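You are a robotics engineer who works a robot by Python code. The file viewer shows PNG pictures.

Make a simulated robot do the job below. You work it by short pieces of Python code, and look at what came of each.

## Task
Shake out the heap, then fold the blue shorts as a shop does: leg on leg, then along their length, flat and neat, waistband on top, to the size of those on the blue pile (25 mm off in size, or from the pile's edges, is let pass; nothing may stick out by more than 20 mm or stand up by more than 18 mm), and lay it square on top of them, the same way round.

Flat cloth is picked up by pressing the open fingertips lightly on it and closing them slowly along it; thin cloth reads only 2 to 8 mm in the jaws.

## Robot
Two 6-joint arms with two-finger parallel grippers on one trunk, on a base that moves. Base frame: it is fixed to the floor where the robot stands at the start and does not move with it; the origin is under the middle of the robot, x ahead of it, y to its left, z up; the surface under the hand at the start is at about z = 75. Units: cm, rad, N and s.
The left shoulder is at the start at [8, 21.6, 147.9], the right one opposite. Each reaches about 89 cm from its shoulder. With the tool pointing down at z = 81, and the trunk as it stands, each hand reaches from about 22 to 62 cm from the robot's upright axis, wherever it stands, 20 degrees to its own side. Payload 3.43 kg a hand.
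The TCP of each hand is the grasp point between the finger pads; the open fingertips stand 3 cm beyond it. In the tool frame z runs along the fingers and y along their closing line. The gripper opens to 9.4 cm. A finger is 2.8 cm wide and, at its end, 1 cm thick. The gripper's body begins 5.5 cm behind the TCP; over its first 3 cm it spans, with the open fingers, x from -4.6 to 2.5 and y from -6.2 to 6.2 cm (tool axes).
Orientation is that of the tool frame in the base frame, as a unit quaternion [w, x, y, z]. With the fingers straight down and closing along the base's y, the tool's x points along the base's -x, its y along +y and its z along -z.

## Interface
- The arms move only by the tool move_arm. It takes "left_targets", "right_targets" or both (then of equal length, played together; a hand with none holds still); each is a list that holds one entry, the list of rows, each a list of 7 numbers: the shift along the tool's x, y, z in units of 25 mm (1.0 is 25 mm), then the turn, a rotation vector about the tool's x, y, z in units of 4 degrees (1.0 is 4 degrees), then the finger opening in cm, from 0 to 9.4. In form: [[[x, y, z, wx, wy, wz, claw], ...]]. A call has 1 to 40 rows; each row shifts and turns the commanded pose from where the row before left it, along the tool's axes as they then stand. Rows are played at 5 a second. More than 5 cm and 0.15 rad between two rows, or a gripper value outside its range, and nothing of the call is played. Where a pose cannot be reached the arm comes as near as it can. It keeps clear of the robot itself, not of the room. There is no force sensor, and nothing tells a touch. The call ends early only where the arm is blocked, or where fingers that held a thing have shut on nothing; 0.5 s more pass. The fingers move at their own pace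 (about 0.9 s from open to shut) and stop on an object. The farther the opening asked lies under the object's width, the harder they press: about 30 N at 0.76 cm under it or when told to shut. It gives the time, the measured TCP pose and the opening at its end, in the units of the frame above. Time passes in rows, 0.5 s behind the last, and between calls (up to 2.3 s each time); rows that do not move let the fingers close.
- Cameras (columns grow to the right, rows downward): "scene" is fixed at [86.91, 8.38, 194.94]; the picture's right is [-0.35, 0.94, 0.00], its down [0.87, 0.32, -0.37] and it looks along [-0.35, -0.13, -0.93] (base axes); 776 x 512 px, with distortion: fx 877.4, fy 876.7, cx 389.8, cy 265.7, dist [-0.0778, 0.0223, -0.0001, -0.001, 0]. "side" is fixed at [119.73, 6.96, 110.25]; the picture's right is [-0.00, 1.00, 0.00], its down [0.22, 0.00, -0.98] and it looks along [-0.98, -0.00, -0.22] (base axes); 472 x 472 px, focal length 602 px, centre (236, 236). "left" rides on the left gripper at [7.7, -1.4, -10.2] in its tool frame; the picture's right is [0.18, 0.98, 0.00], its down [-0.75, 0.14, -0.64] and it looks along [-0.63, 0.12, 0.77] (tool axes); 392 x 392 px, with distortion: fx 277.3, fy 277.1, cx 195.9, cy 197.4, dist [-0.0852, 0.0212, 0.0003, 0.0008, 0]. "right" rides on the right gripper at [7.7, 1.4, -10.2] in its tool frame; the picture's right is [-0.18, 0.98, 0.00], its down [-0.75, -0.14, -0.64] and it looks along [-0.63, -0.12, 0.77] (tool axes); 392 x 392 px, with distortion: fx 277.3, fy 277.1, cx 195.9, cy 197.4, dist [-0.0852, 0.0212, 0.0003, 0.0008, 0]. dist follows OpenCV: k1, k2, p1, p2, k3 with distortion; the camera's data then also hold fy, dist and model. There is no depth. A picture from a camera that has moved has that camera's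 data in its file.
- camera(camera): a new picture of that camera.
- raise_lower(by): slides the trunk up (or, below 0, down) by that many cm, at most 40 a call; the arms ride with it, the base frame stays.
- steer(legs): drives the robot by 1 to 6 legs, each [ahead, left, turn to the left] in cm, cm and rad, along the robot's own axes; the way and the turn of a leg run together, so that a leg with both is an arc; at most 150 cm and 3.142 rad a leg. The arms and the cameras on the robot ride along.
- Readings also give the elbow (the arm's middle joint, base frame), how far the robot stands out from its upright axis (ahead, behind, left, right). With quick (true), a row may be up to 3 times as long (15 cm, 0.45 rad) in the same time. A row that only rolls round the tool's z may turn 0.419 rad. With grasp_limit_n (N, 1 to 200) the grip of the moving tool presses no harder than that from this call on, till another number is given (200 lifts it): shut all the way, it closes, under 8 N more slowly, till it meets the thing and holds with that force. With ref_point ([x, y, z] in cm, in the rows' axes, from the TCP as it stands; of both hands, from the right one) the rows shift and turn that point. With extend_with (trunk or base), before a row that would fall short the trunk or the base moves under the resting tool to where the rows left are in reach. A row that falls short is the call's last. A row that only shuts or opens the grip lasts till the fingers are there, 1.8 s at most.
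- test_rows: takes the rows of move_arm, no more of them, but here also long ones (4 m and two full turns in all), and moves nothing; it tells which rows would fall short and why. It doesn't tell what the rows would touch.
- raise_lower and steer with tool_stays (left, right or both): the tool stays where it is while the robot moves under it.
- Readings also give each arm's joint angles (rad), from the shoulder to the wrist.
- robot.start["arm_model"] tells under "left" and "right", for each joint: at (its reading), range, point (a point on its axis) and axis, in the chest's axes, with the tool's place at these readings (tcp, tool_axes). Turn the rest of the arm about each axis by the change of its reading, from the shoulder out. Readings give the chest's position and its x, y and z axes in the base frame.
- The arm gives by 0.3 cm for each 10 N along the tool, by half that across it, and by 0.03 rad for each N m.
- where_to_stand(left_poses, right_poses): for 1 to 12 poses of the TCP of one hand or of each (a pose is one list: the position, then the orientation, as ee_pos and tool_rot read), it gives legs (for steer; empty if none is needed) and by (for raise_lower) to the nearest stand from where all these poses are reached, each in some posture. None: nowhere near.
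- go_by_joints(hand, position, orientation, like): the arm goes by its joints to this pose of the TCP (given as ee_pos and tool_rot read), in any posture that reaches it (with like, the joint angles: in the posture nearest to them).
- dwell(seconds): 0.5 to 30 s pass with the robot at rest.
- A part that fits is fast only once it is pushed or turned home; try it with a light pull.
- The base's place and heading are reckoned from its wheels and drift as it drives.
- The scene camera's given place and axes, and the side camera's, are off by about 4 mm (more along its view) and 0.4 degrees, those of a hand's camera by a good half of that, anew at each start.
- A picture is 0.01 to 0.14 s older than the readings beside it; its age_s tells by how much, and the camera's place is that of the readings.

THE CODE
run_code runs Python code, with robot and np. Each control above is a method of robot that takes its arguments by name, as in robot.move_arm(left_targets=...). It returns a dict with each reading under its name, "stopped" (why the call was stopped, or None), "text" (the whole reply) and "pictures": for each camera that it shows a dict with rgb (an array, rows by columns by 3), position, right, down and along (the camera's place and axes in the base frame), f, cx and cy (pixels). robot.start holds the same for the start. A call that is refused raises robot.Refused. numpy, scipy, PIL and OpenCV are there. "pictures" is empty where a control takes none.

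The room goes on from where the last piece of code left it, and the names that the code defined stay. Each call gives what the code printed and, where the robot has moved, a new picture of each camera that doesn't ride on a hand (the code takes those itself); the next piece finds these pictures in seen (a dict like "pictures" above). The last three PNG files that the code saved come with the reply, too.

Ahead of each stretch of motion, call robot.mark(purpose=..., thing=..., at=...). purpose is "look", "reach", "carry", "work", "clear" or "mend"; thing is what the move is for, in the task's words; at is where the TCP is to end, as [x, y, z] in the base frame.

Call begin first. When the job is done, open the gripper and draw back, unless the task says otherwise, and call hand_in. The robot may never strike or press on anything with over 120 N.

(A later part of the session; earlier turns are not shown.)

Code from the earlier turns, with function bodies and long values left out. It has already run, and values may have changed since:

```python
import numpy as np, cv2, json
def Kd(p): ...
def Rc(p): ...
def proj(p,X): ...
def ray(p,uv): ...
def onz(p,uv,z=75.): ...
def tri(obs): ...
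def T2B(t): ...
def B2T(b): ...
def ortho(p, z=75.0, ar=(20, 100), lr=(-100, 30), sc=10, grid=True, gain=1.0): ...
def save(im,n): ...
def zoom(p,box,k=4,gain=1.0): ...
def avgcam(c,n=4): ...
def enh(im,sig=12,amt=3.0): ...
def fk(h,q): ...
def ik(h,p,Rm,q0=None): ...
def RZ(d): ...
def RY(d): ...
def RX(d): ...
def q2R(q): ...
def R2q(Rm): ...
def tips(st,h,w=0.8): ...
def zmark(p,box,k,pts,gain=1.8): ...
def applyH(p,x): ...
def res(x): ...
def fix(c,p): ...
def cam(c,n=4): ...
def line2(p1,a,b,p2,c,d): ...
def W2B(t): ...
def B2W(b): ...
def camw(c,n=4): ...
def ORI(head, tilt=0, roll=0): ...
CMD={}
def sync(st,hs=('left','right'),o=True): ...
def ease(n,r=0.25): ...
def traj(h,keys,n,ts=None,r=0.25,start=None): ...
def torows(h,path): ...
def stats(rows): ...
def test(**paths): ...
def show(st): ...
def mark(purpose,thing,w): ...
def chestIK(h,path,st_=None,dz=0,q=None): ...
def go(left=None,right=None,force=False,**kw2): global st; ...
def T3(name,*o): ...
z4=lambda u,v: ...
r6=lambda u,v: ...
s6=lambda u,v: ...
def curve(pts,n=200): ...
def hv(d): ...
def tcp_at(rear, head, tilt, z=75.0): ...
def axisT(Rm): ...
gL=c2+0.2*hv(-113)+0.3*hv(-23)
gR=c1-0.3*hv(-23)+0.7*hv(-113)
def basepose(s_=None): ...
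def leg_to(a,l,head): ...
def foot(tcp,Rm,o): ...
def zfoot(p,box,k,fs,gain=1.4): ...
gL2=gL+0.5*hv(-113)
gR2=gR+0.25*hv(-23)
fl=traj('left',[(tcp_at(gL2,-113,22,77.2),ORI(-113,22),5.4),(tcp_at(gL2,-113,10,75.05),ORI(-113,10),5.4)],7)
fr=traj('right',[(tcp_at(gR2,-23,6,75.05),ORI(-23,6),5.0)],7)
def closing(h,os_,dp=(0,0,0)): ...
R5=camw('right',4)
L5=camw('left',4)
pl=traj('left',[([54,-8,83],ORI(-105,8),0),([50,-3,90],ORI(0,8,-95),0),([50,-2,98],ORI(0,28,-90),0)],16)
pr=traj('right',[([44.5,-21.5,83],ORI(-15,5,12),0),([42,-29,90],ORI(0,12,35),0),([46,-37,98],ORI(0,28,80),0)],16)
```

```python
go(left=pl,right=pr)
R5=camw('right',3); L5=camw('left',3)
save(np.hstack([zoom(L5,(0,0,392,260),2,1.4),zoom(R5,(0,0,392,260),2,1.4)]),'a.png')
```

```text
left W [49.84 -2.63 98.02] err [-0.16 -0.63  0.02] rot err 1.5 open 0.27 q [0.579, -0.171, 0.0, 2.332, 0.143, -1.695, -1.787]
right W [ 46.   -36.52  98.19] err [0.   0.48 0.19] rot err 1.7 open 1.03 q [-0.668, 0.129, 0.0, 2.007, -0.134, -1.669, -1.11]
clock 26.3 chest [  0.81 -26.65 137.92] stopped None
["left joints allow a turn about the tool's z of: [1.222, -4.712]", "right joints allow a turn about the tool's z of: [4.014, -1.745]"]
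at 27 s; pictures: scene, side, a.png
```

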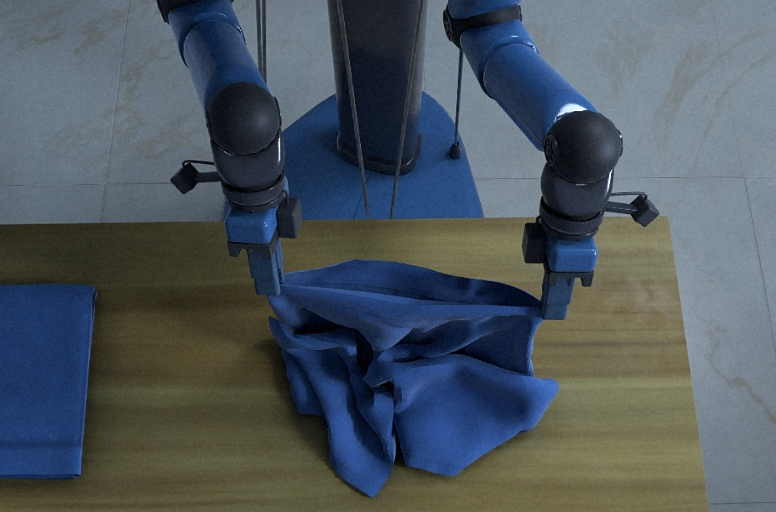

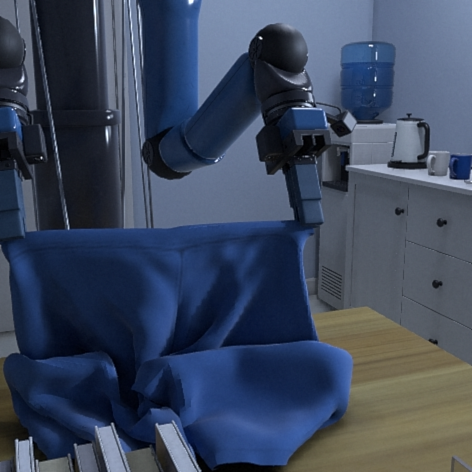

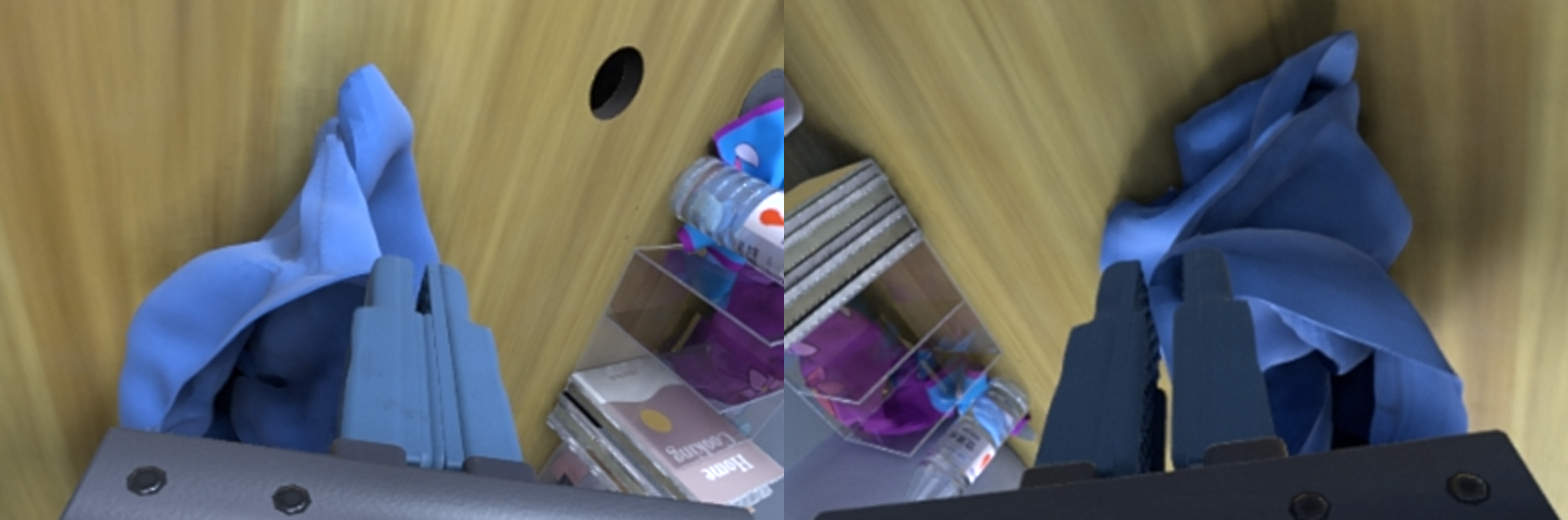

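```python
S6=cam('scene',8); D6=cam('side',8); R6=camw('right',6); L6=camw('left',6)
save(zoom(S6,(240,230,580,510),4.5,1.9),'a.png')
save(zoom(D6,(0,170,370,472),4,2.0),'b.png')
save(np.hstack([zoom(L6,(50,20,240,240),4,1.3),zoom(R6,(150,10,350,230),4,1.9)]),'c.png')
```

```text
at 27 s; pictures: a.png, b.png, c.png
```

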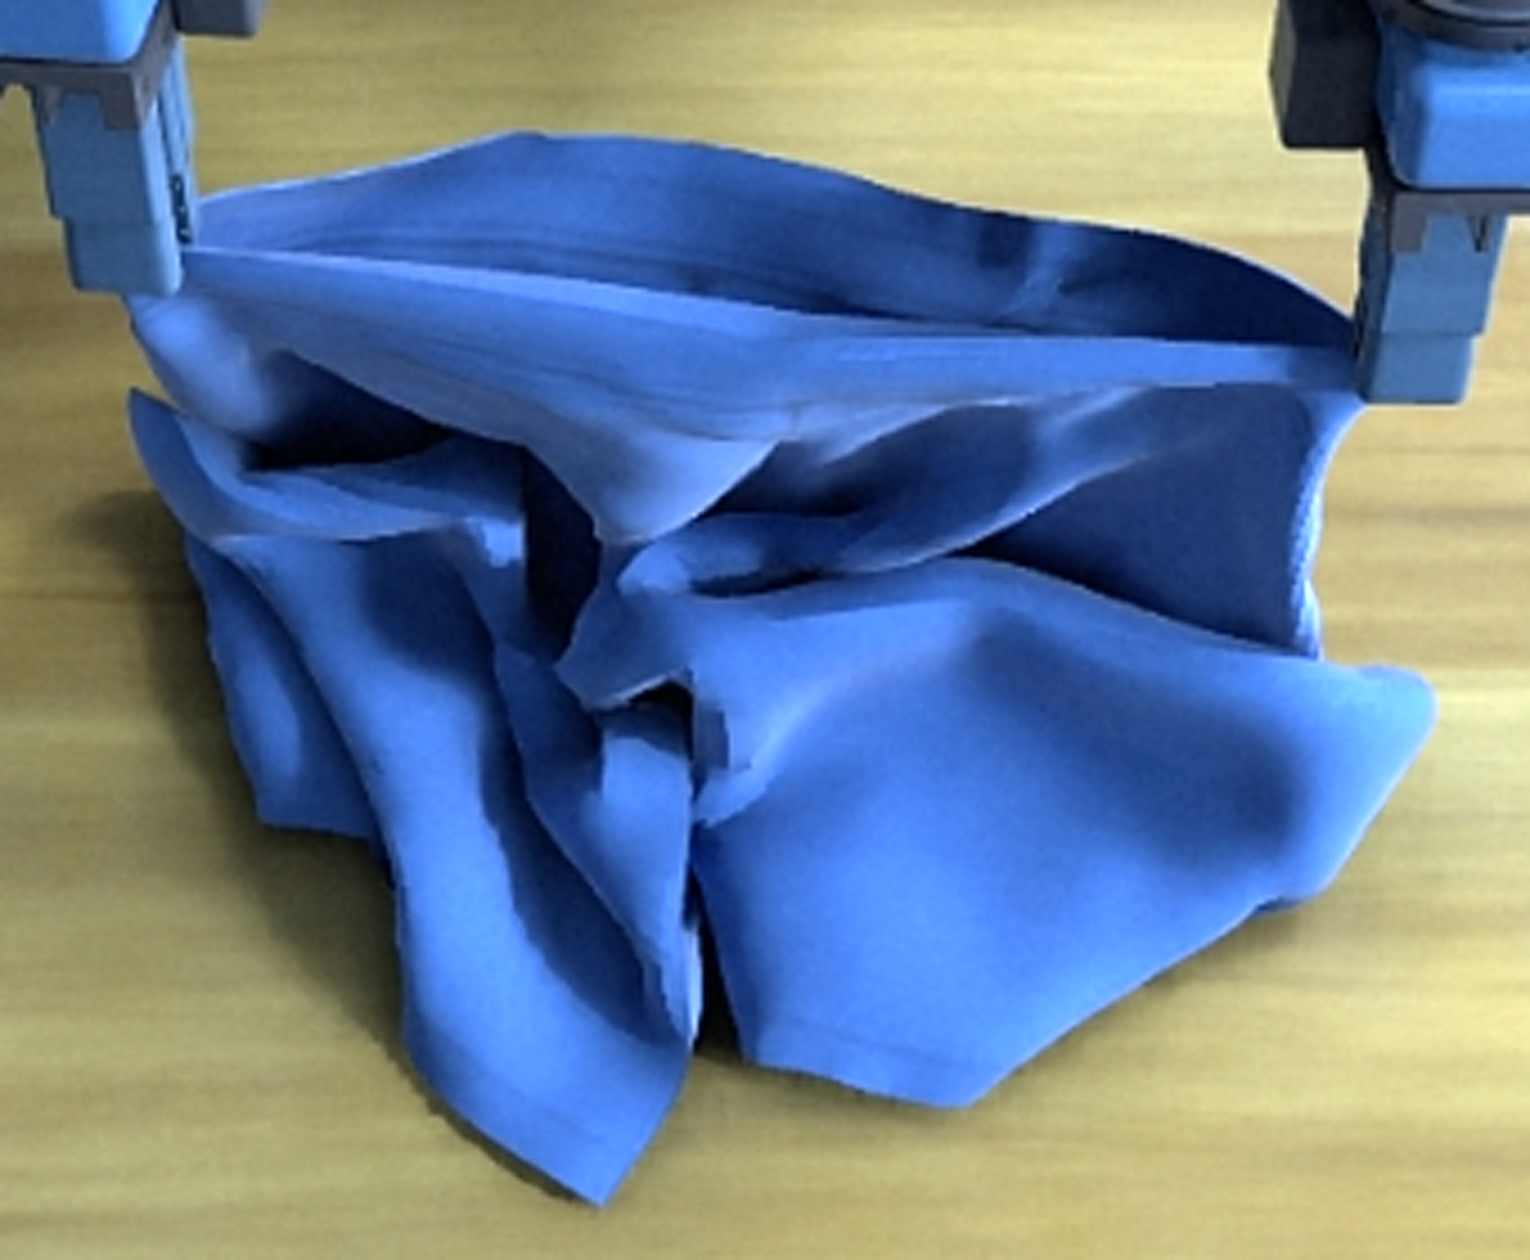

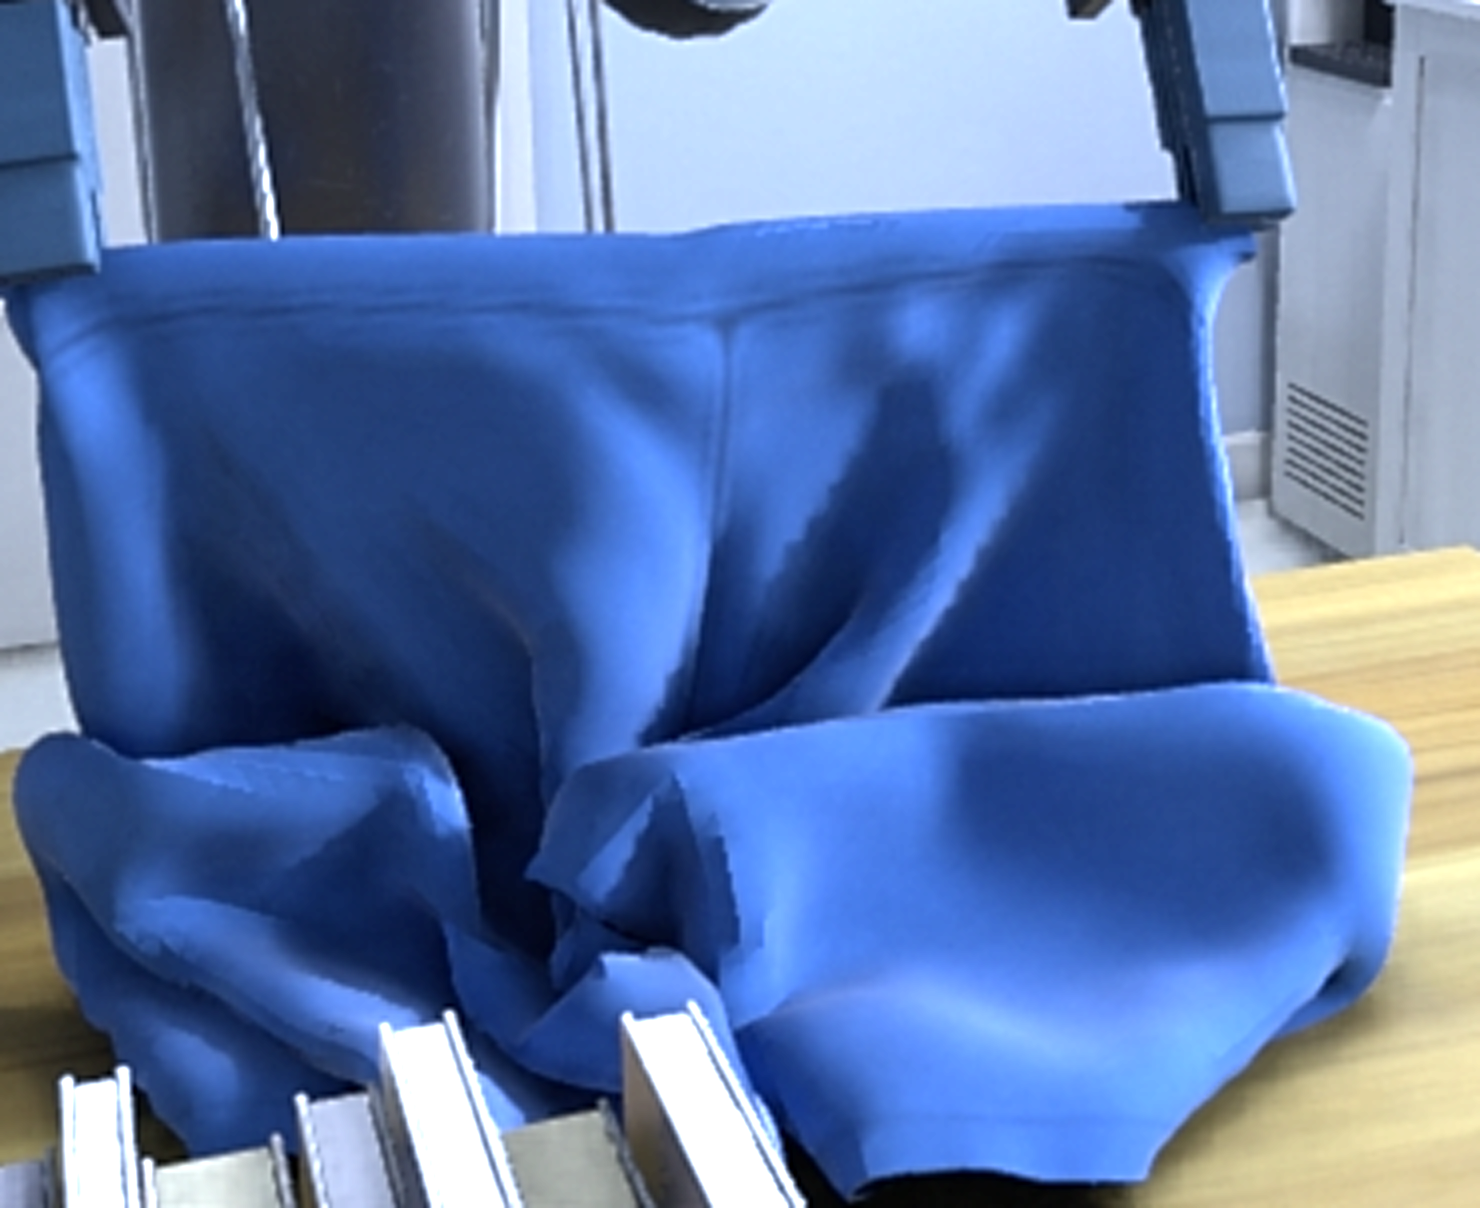

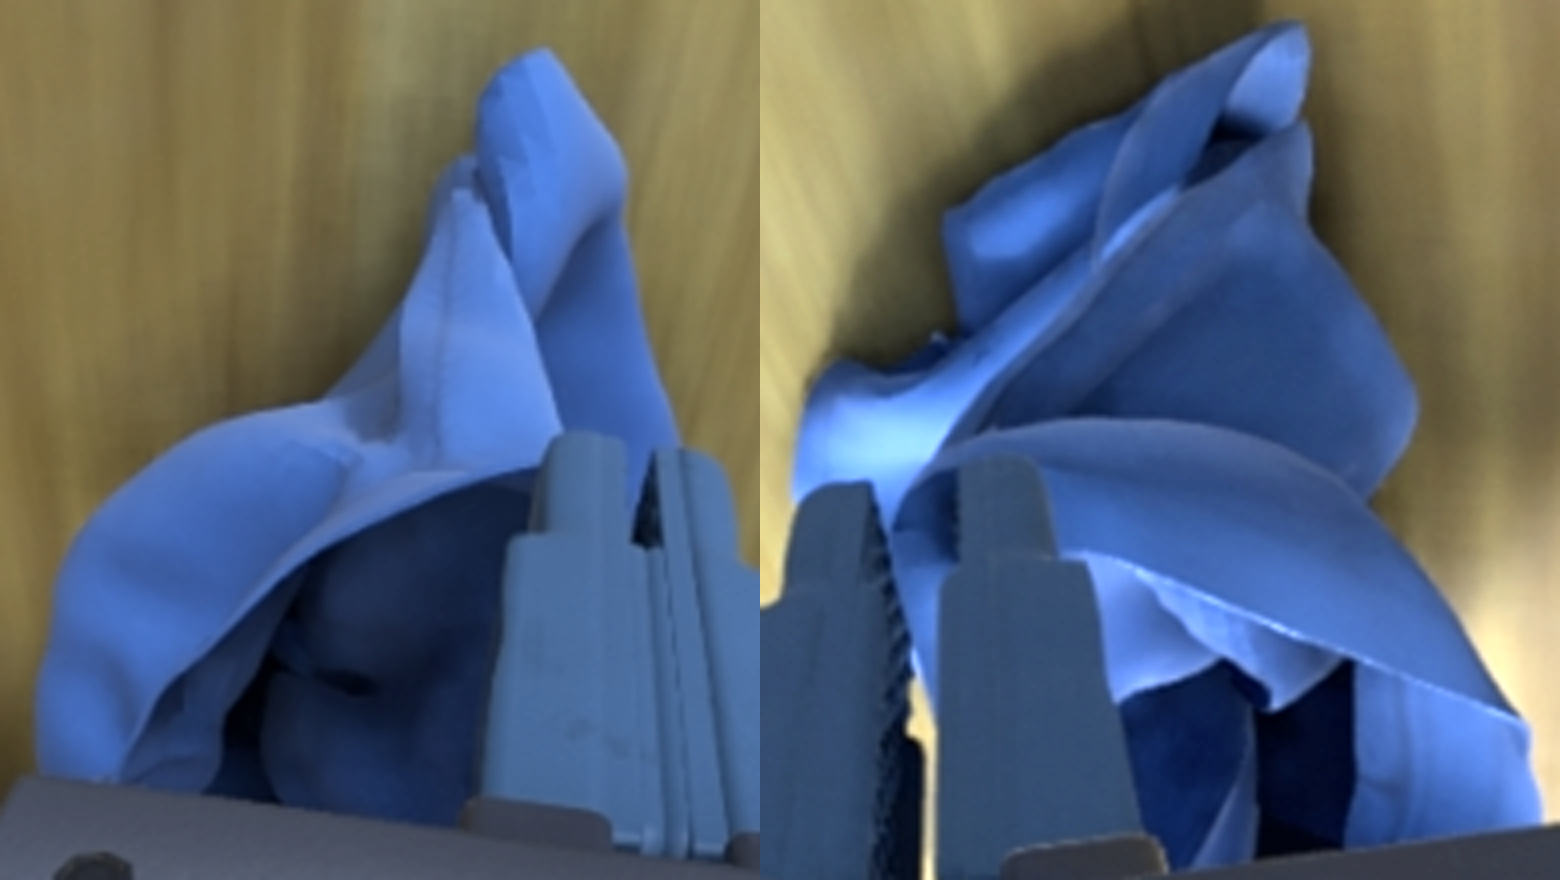

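```python
mark("work","blue shorts (shake out the heap)",[63,-2.4,112])
pl=traj('left',[([50.5,-3.2,99],ORI(0,30,-90),0),([63,-2.6,112],ORI(0,52,-90),0)],10)
pr=traj('right',[([47.5,-36.2,99],ORI(0,30,82),0),([63,-35.8,112],ORI(0,52,90),0)],10)
print([round(np.linalg.norm(a[0]-b[0]),1) for a,b in zip(pl,pr)])
go(left=pl,right=pr)
```

```text
[np.float64(33.7), np.float64(33.1), np.float64(32.9), np.float64(32.8), np.float64(32.7), np.float64(32.8), np.float64(32.8), np.float64(33.0), np.float64(33.1), np.float64(33.2)]
left W [ 62.93  -2.79 112.  ] err [-0.07 -0.19  0.  ] rot err 0.4 open 0.23 q [0.513, 0.148, 0.0, 2.3, 0.155, -1.553, -1.696]
right W [ 63.09 -35.82 112.01] err [ 0.09 -0.02  0.01] rot err 0.8 open 0.99 q [-0.614, 0.494, 0.0, 1.756, -0.222, -1.377, -1.349]
clock 29.3 chest [  0.83 -26.64 137.92] stopped None
["left joints allow a turn about the tool's z of: [1.222, -4.712]", "right joints allow a turn about the tool's z of: [4.363, -1.571]"]
at 29 s; pictures: scene, side
```

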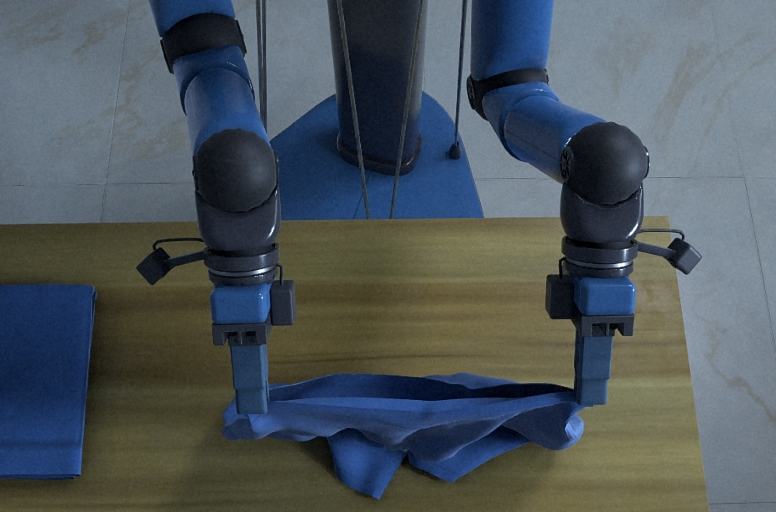

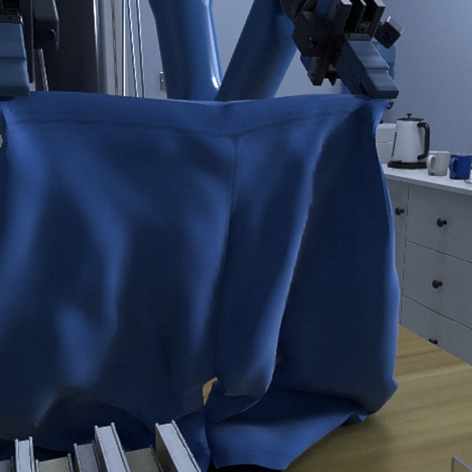

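```python
st=robot.steer(legs=[leg_to(1.5,-19.3,0)],tool_stays='both'); show(st); print(basepose(), [l for l in st['text'].split('\n') if 'short' in l or 'bump' in l])
mark("work","blue shorts (shake out the heap)",[63,-2.6,124])
if abs(basepose()[2])<4:
    z0=st['chest position'][2]
    st=robot.raise_lower(by=12); sync(st,o=False); show(st)
```

```text
left W [ 62.98  -2.83 111.97] err [-0.02 -0.23 -0.03] rot err 0.6 open 0.27 q [-0.129, 0.272, 0.0, 2.119, -0.093, -1.492, -1.482]
right W [ 63.07 -35.87 111.94] err [ 0.07 -0.07 -0.06] rot err 0.7 open 0.99 q [-0.127, 0.274, 0.0, 2.114, -0.089, -1.487, -1.489]
clock 34.3 chest [  1.51 -19.21 137.92] stopped None
(np.float64(1.512064735153047), np.float64(-19.207479906255273), np.float64(-0.1508963010646491)) []
left W [ 62.92  -3.01 123.89] err [0. 0. 0.] rot err 0.0 open 0.27 q [-0.131, 0.271, 0.0, 2.121, -0.091, -1.496, -1.482]
right W [ 62.99 -35.81 123.84] err [0. 0. 0.] rot err 0.0 open 0.99 q [-0.129, 0.272, 0.0, 2.115, -0.086, -1.489, -1.496]
clock 36.4 chest [  1.55 -19.25 149.9 ] stopped None
at 36 s; pictures: scene, side
```

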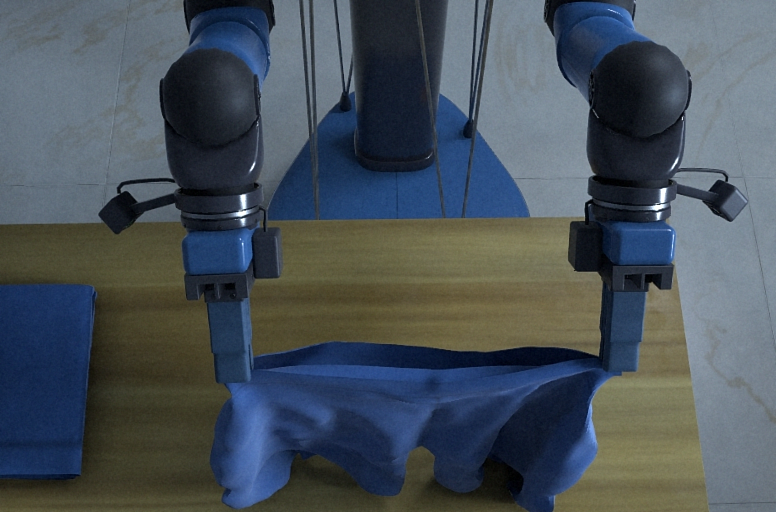

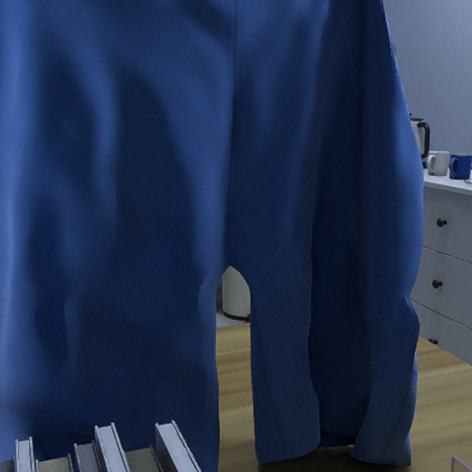

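```python
S7=cam('scene',6); D7=cam('side',6); R7=camw('right',4); L7=camw('left',4)
save(zoom(S7,(190,310,660,512),3.3,1.9),'a.png')
save(zoom(D7,(0,0,472,472),2.2,2.4),'b.png')
save(np.hstack([zoom(L7,(0,0,392,260),2,1.4),zoom(R7,(0,0,392,260),2,1.6)]),'c.png')
T3('crotch',(S7,[424,447]),(D7,[232,265]))
T3('hem in',(S7,[465,492]),(D7,[285,458]))
T3('hem out',(S7,[540,510]),(D7,[390,470]))
```

```text
crotch [ 67.05 -18.62  96.2 ] [0.1, 0.1]
hem in [ 69.47 -13.33  77.7 ] [0.99, 0.99]
hem out [71.62 -3.13 75.32] [0.96, 0.96]
at 41 s; pictures: a.png, b.png, c.png
```

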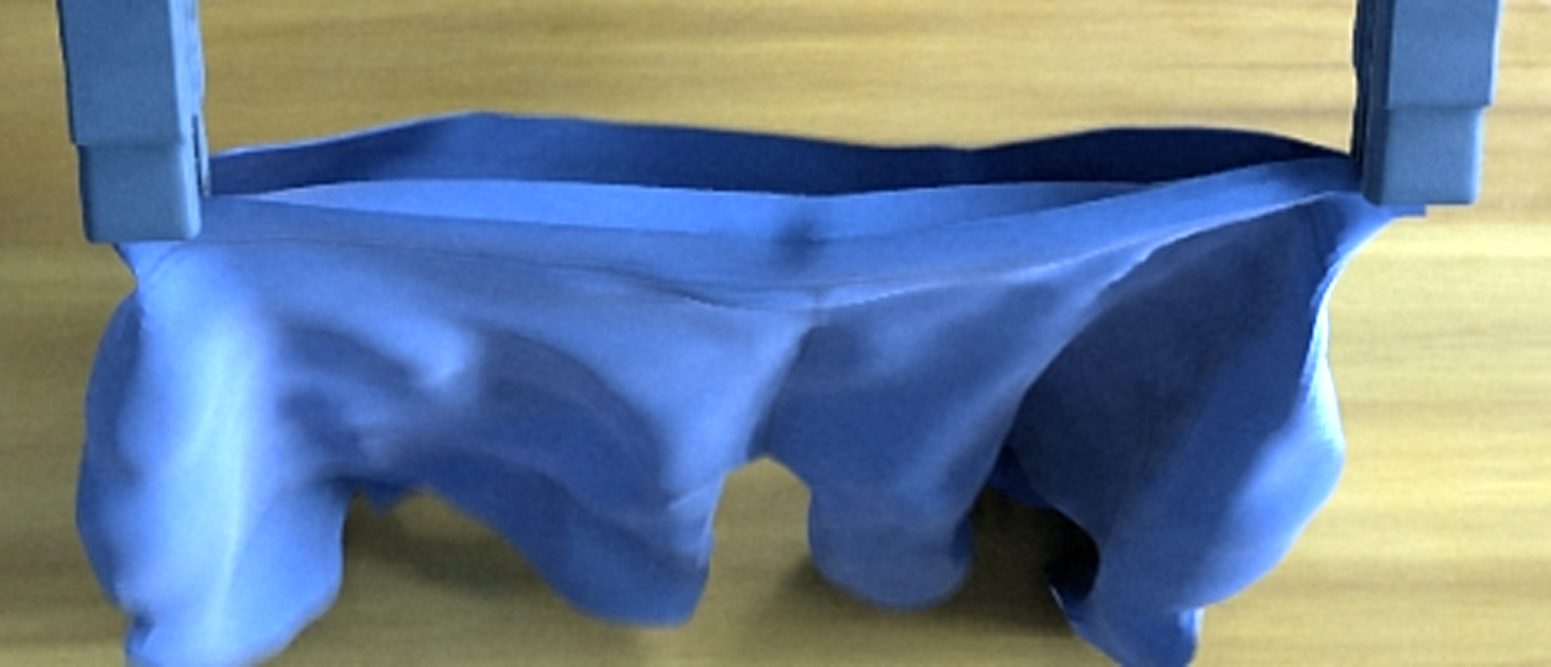

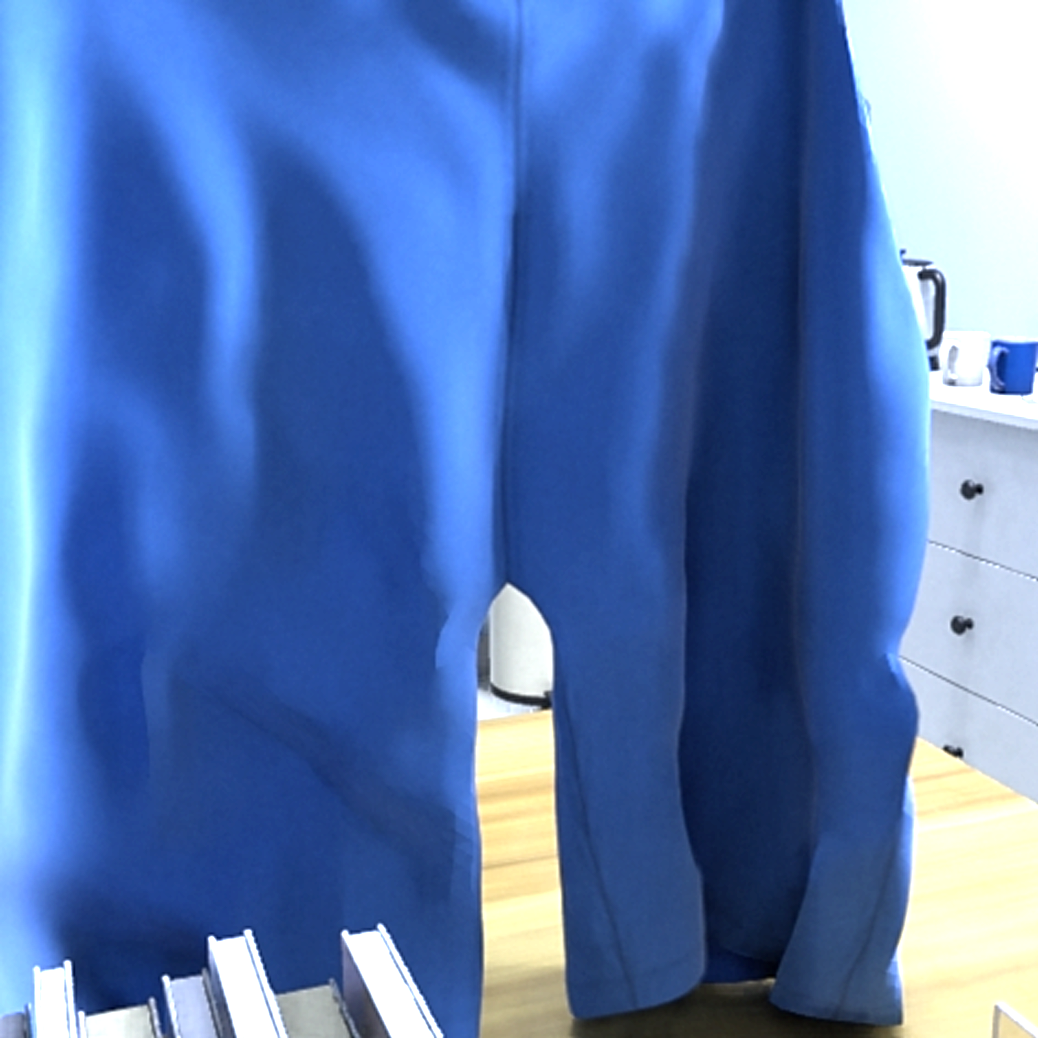

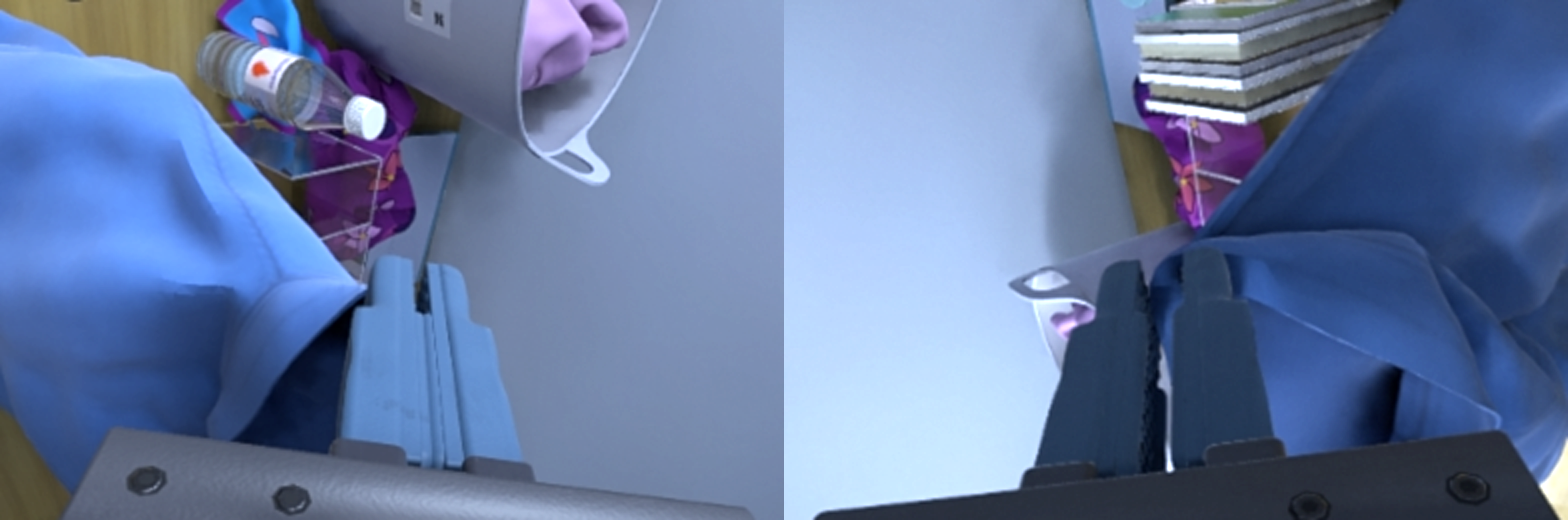

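```python
def both(keys,n,half=16.65,c=-19.3,ts=None,r=0.25,starts=(None,None)):
    # keys: (a,z,tilt,opening)
    pl=traj('left',[([a,c+half,z],ORI(0,t,-90),o) for a,z,t,o in keys],n,ts,r,starts[0])
    pr=traj('right',[([a,c-half,z],ORI(0,t,90),o) for a,z,t,o in keys],n,ts,r,starts[1])
    return pl,pr
def rowsboth(keys,half=16.65,c=-19.3):
    return [(W2B([a,c+half,z]),ORI(0,t,-90),o) for a,z,t,o in keys],[(W2B([a,c-half,z]),ORI(0,t,90),o) for a,z,t,o in keys]
ks=[(63.5,126,53,0),(65,129.5,56,0),(66.5,133,60,0),(68,137,64,0),(69,140,68,0),(69,140,68,0),
    (70,130,56,0),(70,130,56,0),(68,140,68,0),(68,140,68,0),(70,130,56,0),(70,130,56,0),(69.5,133,60,0),(70,133,60,0)]
pl,pr=rowsboth(ks)
test(left=pl,right=pr)
ql,qr=both([(79,128,60,0),(72,121.5,58,0),(50,99.5,48,0),(33,82.5,36,0),(28.8,79.6,33,0)],30,starts=(pl[-1],pr[-1]))
print(chestIK('left',ql)[::3])
t=robot.test_rows(left_targets=[torows('left',pl[::2]+ql)],right_targets=[torows('right',pr[::2]+qr)]); print(t['text'])
```

```text
left_targets 14 (np.float64(10.2), np.float64(0.209))
right_targets 14 (np.float64(10.2), np.float64(0.209))
every row is in reach
[[-0.11  0.53  1.92 -0.1  -1.41 -1.5   0.  ]
 [-0.1   0.62  1.68 -0.09 -1.25 -1.49  0.  ]
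 [-0.09  0.56  1.62 -0.09 -1.15 -1.48  0.  ]
 [-0.11  0.29  1.84 -0.11 -1.15 -1.46  0.  ]
 [-0.13  0.07  1.94 -0.12 -1.08 -1.43  0.  ]
 [-0.16 -0.14  1.96 -0.15 -0.96 -1.38  0.  ]
 [-0.2  -0.31  1.92 -0.2  -0.82 -1.29  0.  ]
 [-0.26 -0.42  1.81 -0.28 -0.69 -1.16  0.  ]
 [-0.35 -0.49  1.67 -0.39 -0.59 -0.96  0.  ]
 [-0.47 -0.53  1.58 -0.5  -0.57 -0.73  0.  ]]
every row is in reach
at 42 s; pictures: scene, side
```

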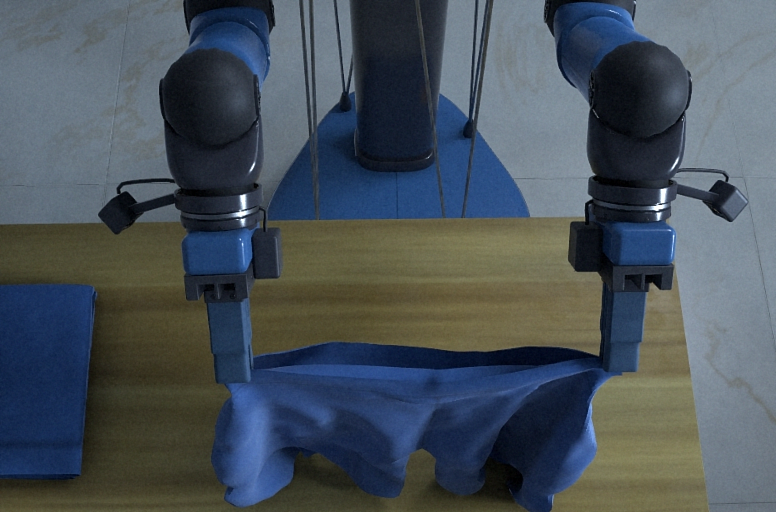

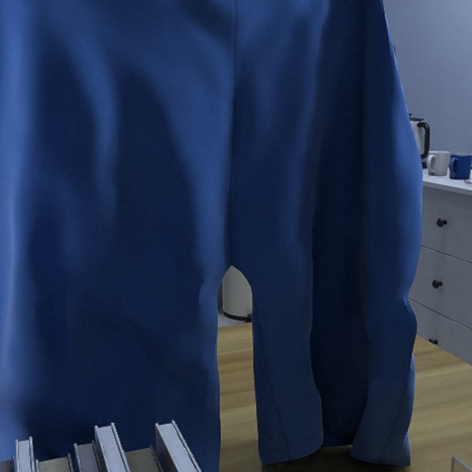

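```python
mark("work","blue shorts (shake out)",[70,-2.6,133])
go(left=pl,right=pr,quick=True)
S7=cam('scene',2); D7=cam('side',2); R7=camw('right',2); L7=camw('left',2)
save(np.hstack([zoom(L7,(0,0,392,260),2,1.4),zoom(R7,(0,0,392,260),2,1.6)]),'c.png')
```

```text
left W [ 70.22  -2.75 132.97] err [ 0.22 -0.1  -0.03] rot err 0.4 open 0.23 q [-0.112, 0.511, 0.0, 1.988, -0.094, -1.456, -1.503]
right W [ 70.21 -35.91 132.85] err [ 0.21  0.04 -0.15] rot err 0.4 open 0.99 q [-0.117, 0.513, 0.0, 1.983, -0.096, -1.452, -1.508]
clock 45.0 chest [  1.79 -19.25 149.9 ] stopped None
["left joints allow a turn about the tool's z of: [1.396, -4.363]", "right joints allow a turn about the tool's z of: [4.363, -1.396]"]
at 46 s; pictures: scene, side, c.png
```

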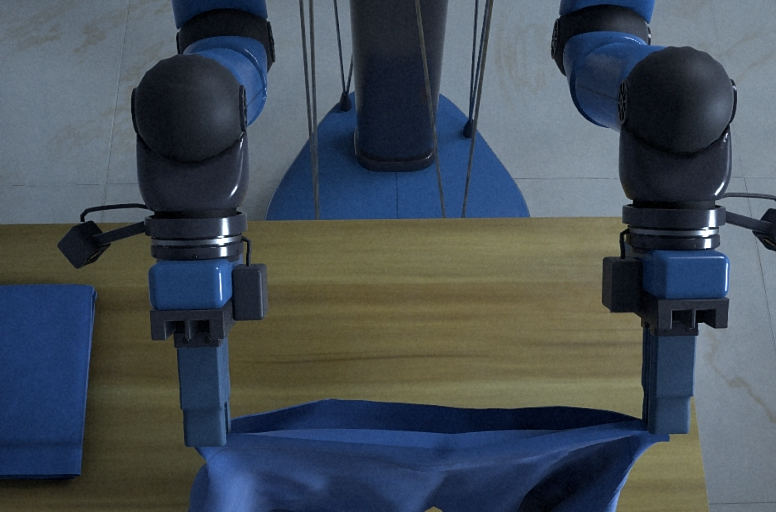

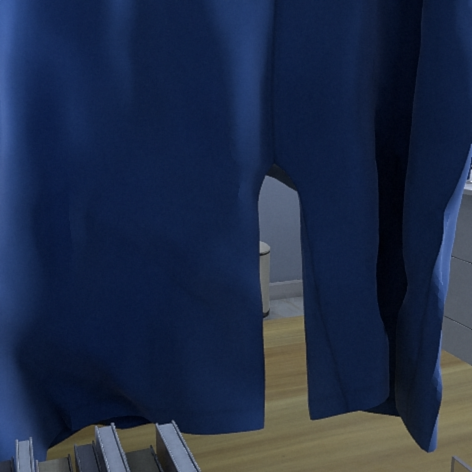

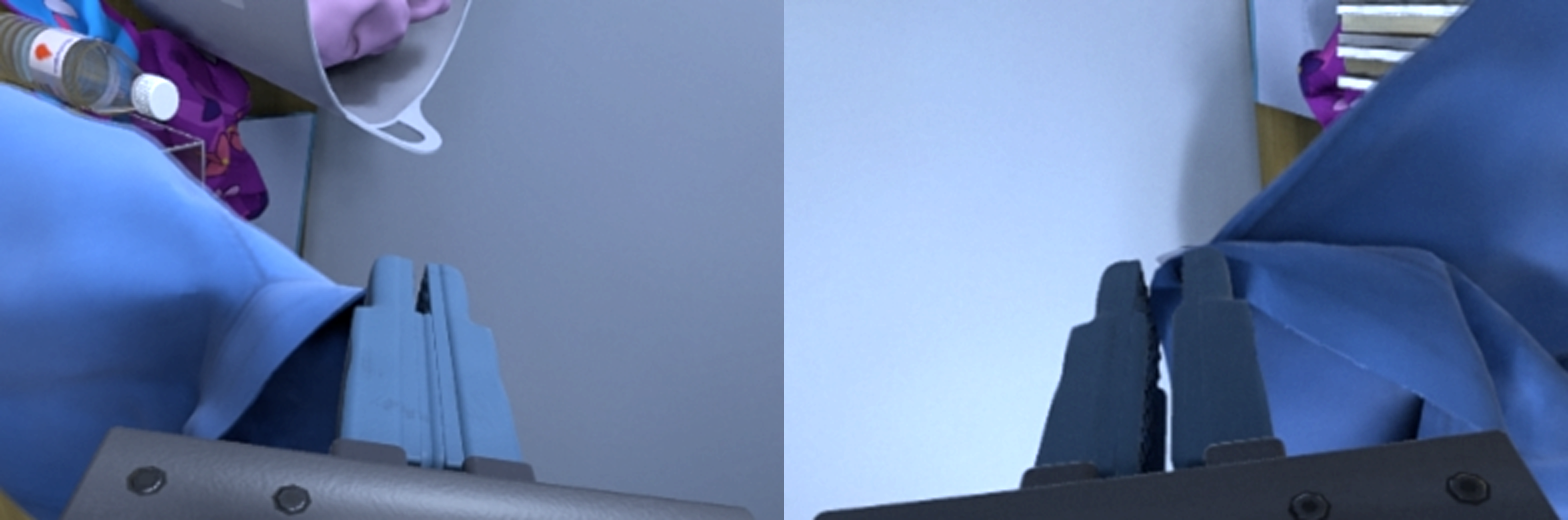

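```python
ks=[(70.7,132.8,60),(72.2,132.4,60),(74,131.8,60),(75.8,131,60),(77.3,130,60),(78,128.8,60),(77.6,127.4,60),(76,125.6,59.5),(73.4,123.3,59)]
a,z,t=ks[-1]
n=14
for i in range(1,n+1):
    f=i/n; ks.append((73.4+(34.5-73.4)*f,123.3+(84.0-123.3)*(f*0.85+0.15*f*f),59+(37-59)*f))
ks+=[(32.6,81.8,35.5),(31.5,80.4,34.5),(31,79.7,34)]
pl,pr=rowsboth([k+(0,) for k in ks])
mark("work","blue shorts (lay out flat)",[31,-2.6,79.7])
print(stats(torows('left',pl)))
go(left=pl,right=pr)
S8=cam('scene',4); D8=cam('side',4); R8=camw('right',3); L8=camw('left',3)
save(ortho(S8,75.5,(24,74),(-60,22),16,gain=1.7),'a.png')
save(np.hstack([zoom(L8,(0,0,392,260),2,1.4),zoom(R8,(0,0,392,260),2,1.6)]),'c.png')
```

```text
(np.float64(4.24), np.float64(0.027))
left W [31.4  -2.7  79.81] err [ 0.4  -0.05  0.11] rot err 0.7 open 0.27 q [-0.443, -0.496, 0.0, 1.524, -0.501, -0.522, -0.752]
right W [ 31.29 -35.7   79.81] err [0.29 0.25 0.11] rot err 0.5 open 1.03 q [-0.463, -0.492, 0.0, 1.525, -0.503, -0.539, -0.737]
clock 51.5 chest [  1.5  -19.26 149.91] stopped None
["left joints allow a turn about the tool's z of: [2.269, -3.665]", "right joints allow a turn about the tool's z of: [3.665, -2.269]"]
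at 52 s; pictures: scene, side, a.png, c.png
```

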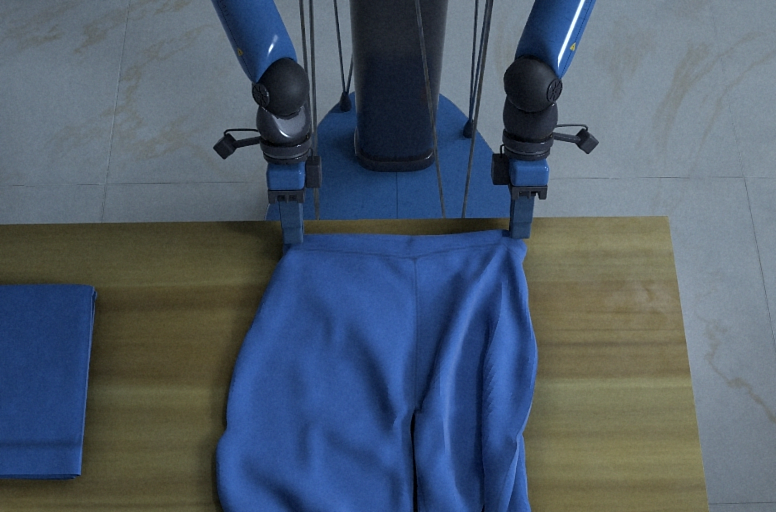

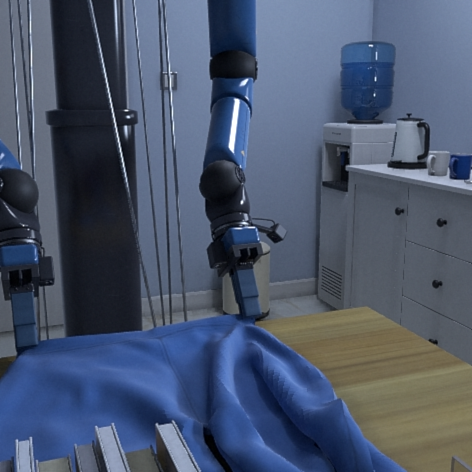

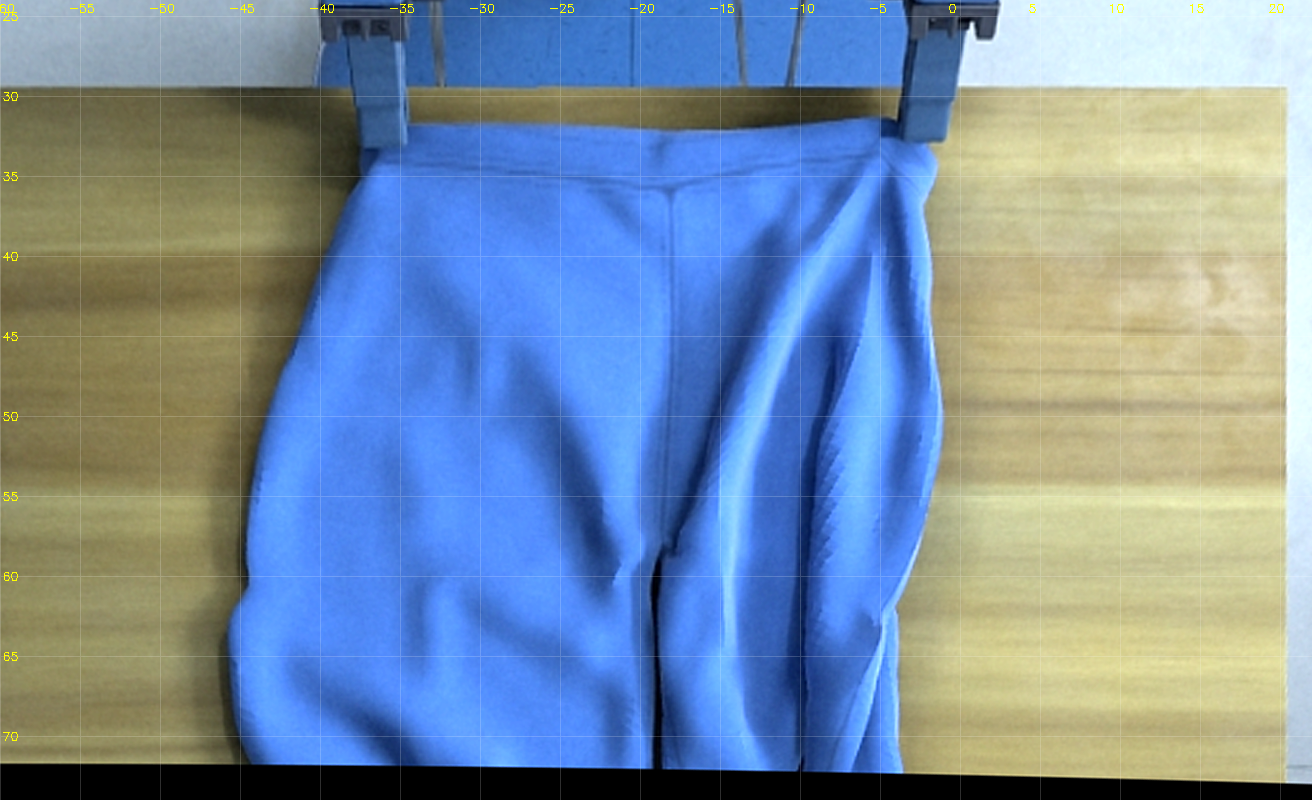

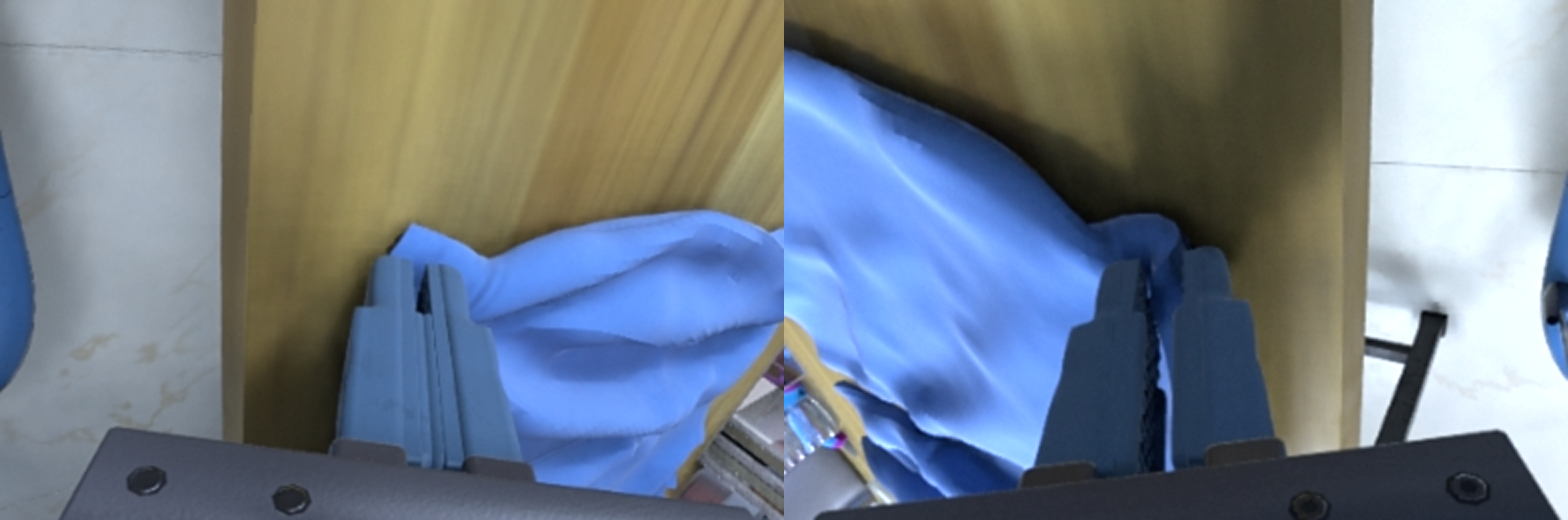

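```python
mark("clear","waistband of the blue shorts",[28.5,-2.6,84])
def K(a,l,z,t,r,o,hd=0): return ([a,l,z],ORI(hd,t,r),o)
def seq(h,*parts):
    out=[]; s0=CMD[h]
    for keys,n in parts:
        p=traj(h,keys,n,start=s0); out+=p; s0=p[-1]
    return out
pl=closing('left',[3.2])+traj('left',[K(29,-2,83.5,34,-90,3.6),K(34,-1,92,30,-72,5),K(48,0,103,24,-35,6),K(61,0,110,22,0,6)],18,start=CMD['left'][:2]+(3.2,))
pr=closing('right',[3.2])+traj('right',[K(29,-36.6,83.5,34,90,3.6),K(34,-38,92,30,72,5),K(48,-40,103,24,35,6),K(61,-42,110,22,0,6)],18,start=CMD['right'][:2]+(3.2,))
print(stats(torows('left',pl)))
go(left=pl,right=pr)
S9=cam('scene',4); R9=camw('right',4); L9=camw('left',4)
save(np.hstack([zoom(R9,(0,0,392,260),2,1.5),zoom(L9,(0,0,392,260),2,1.4)]),'c.png')
save(np.hstack([ortho(R9,75.5,(55,95),(-60,-19),16,gain=1.5),ortho(L9,75.5,(55,95),(-19,22),16,gain=1.4)]),'b.png')
```

```text
(np.float64(3.8), np.float64(0.119))
left W [ 61.06   0.18 110.07] err [0.06 0.18 0.07] rot err 0.5 open 6.08 q [-0.047, 0.304, 0.0, 1.789, -0.024, -1.703, 0.049]
right W [ 61.03 -42.11 110.06] err [ 0.03 -0.11  0.06] rot err 0.6 open 5.81 q [0.026, 0.307, 0.0, 1.784, 0.012, -1.703, -0.016]
clock 56.5 chest [  1.51 -19.25 149.91] stopped None
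["left joints allow a turn about the tool's z of: [2.967, -2.967]", "right joints allow a turn about the tool's z of: [2.967, -2.967]"]
at 57 s; pictures: scene, side, c.png, b.png
```

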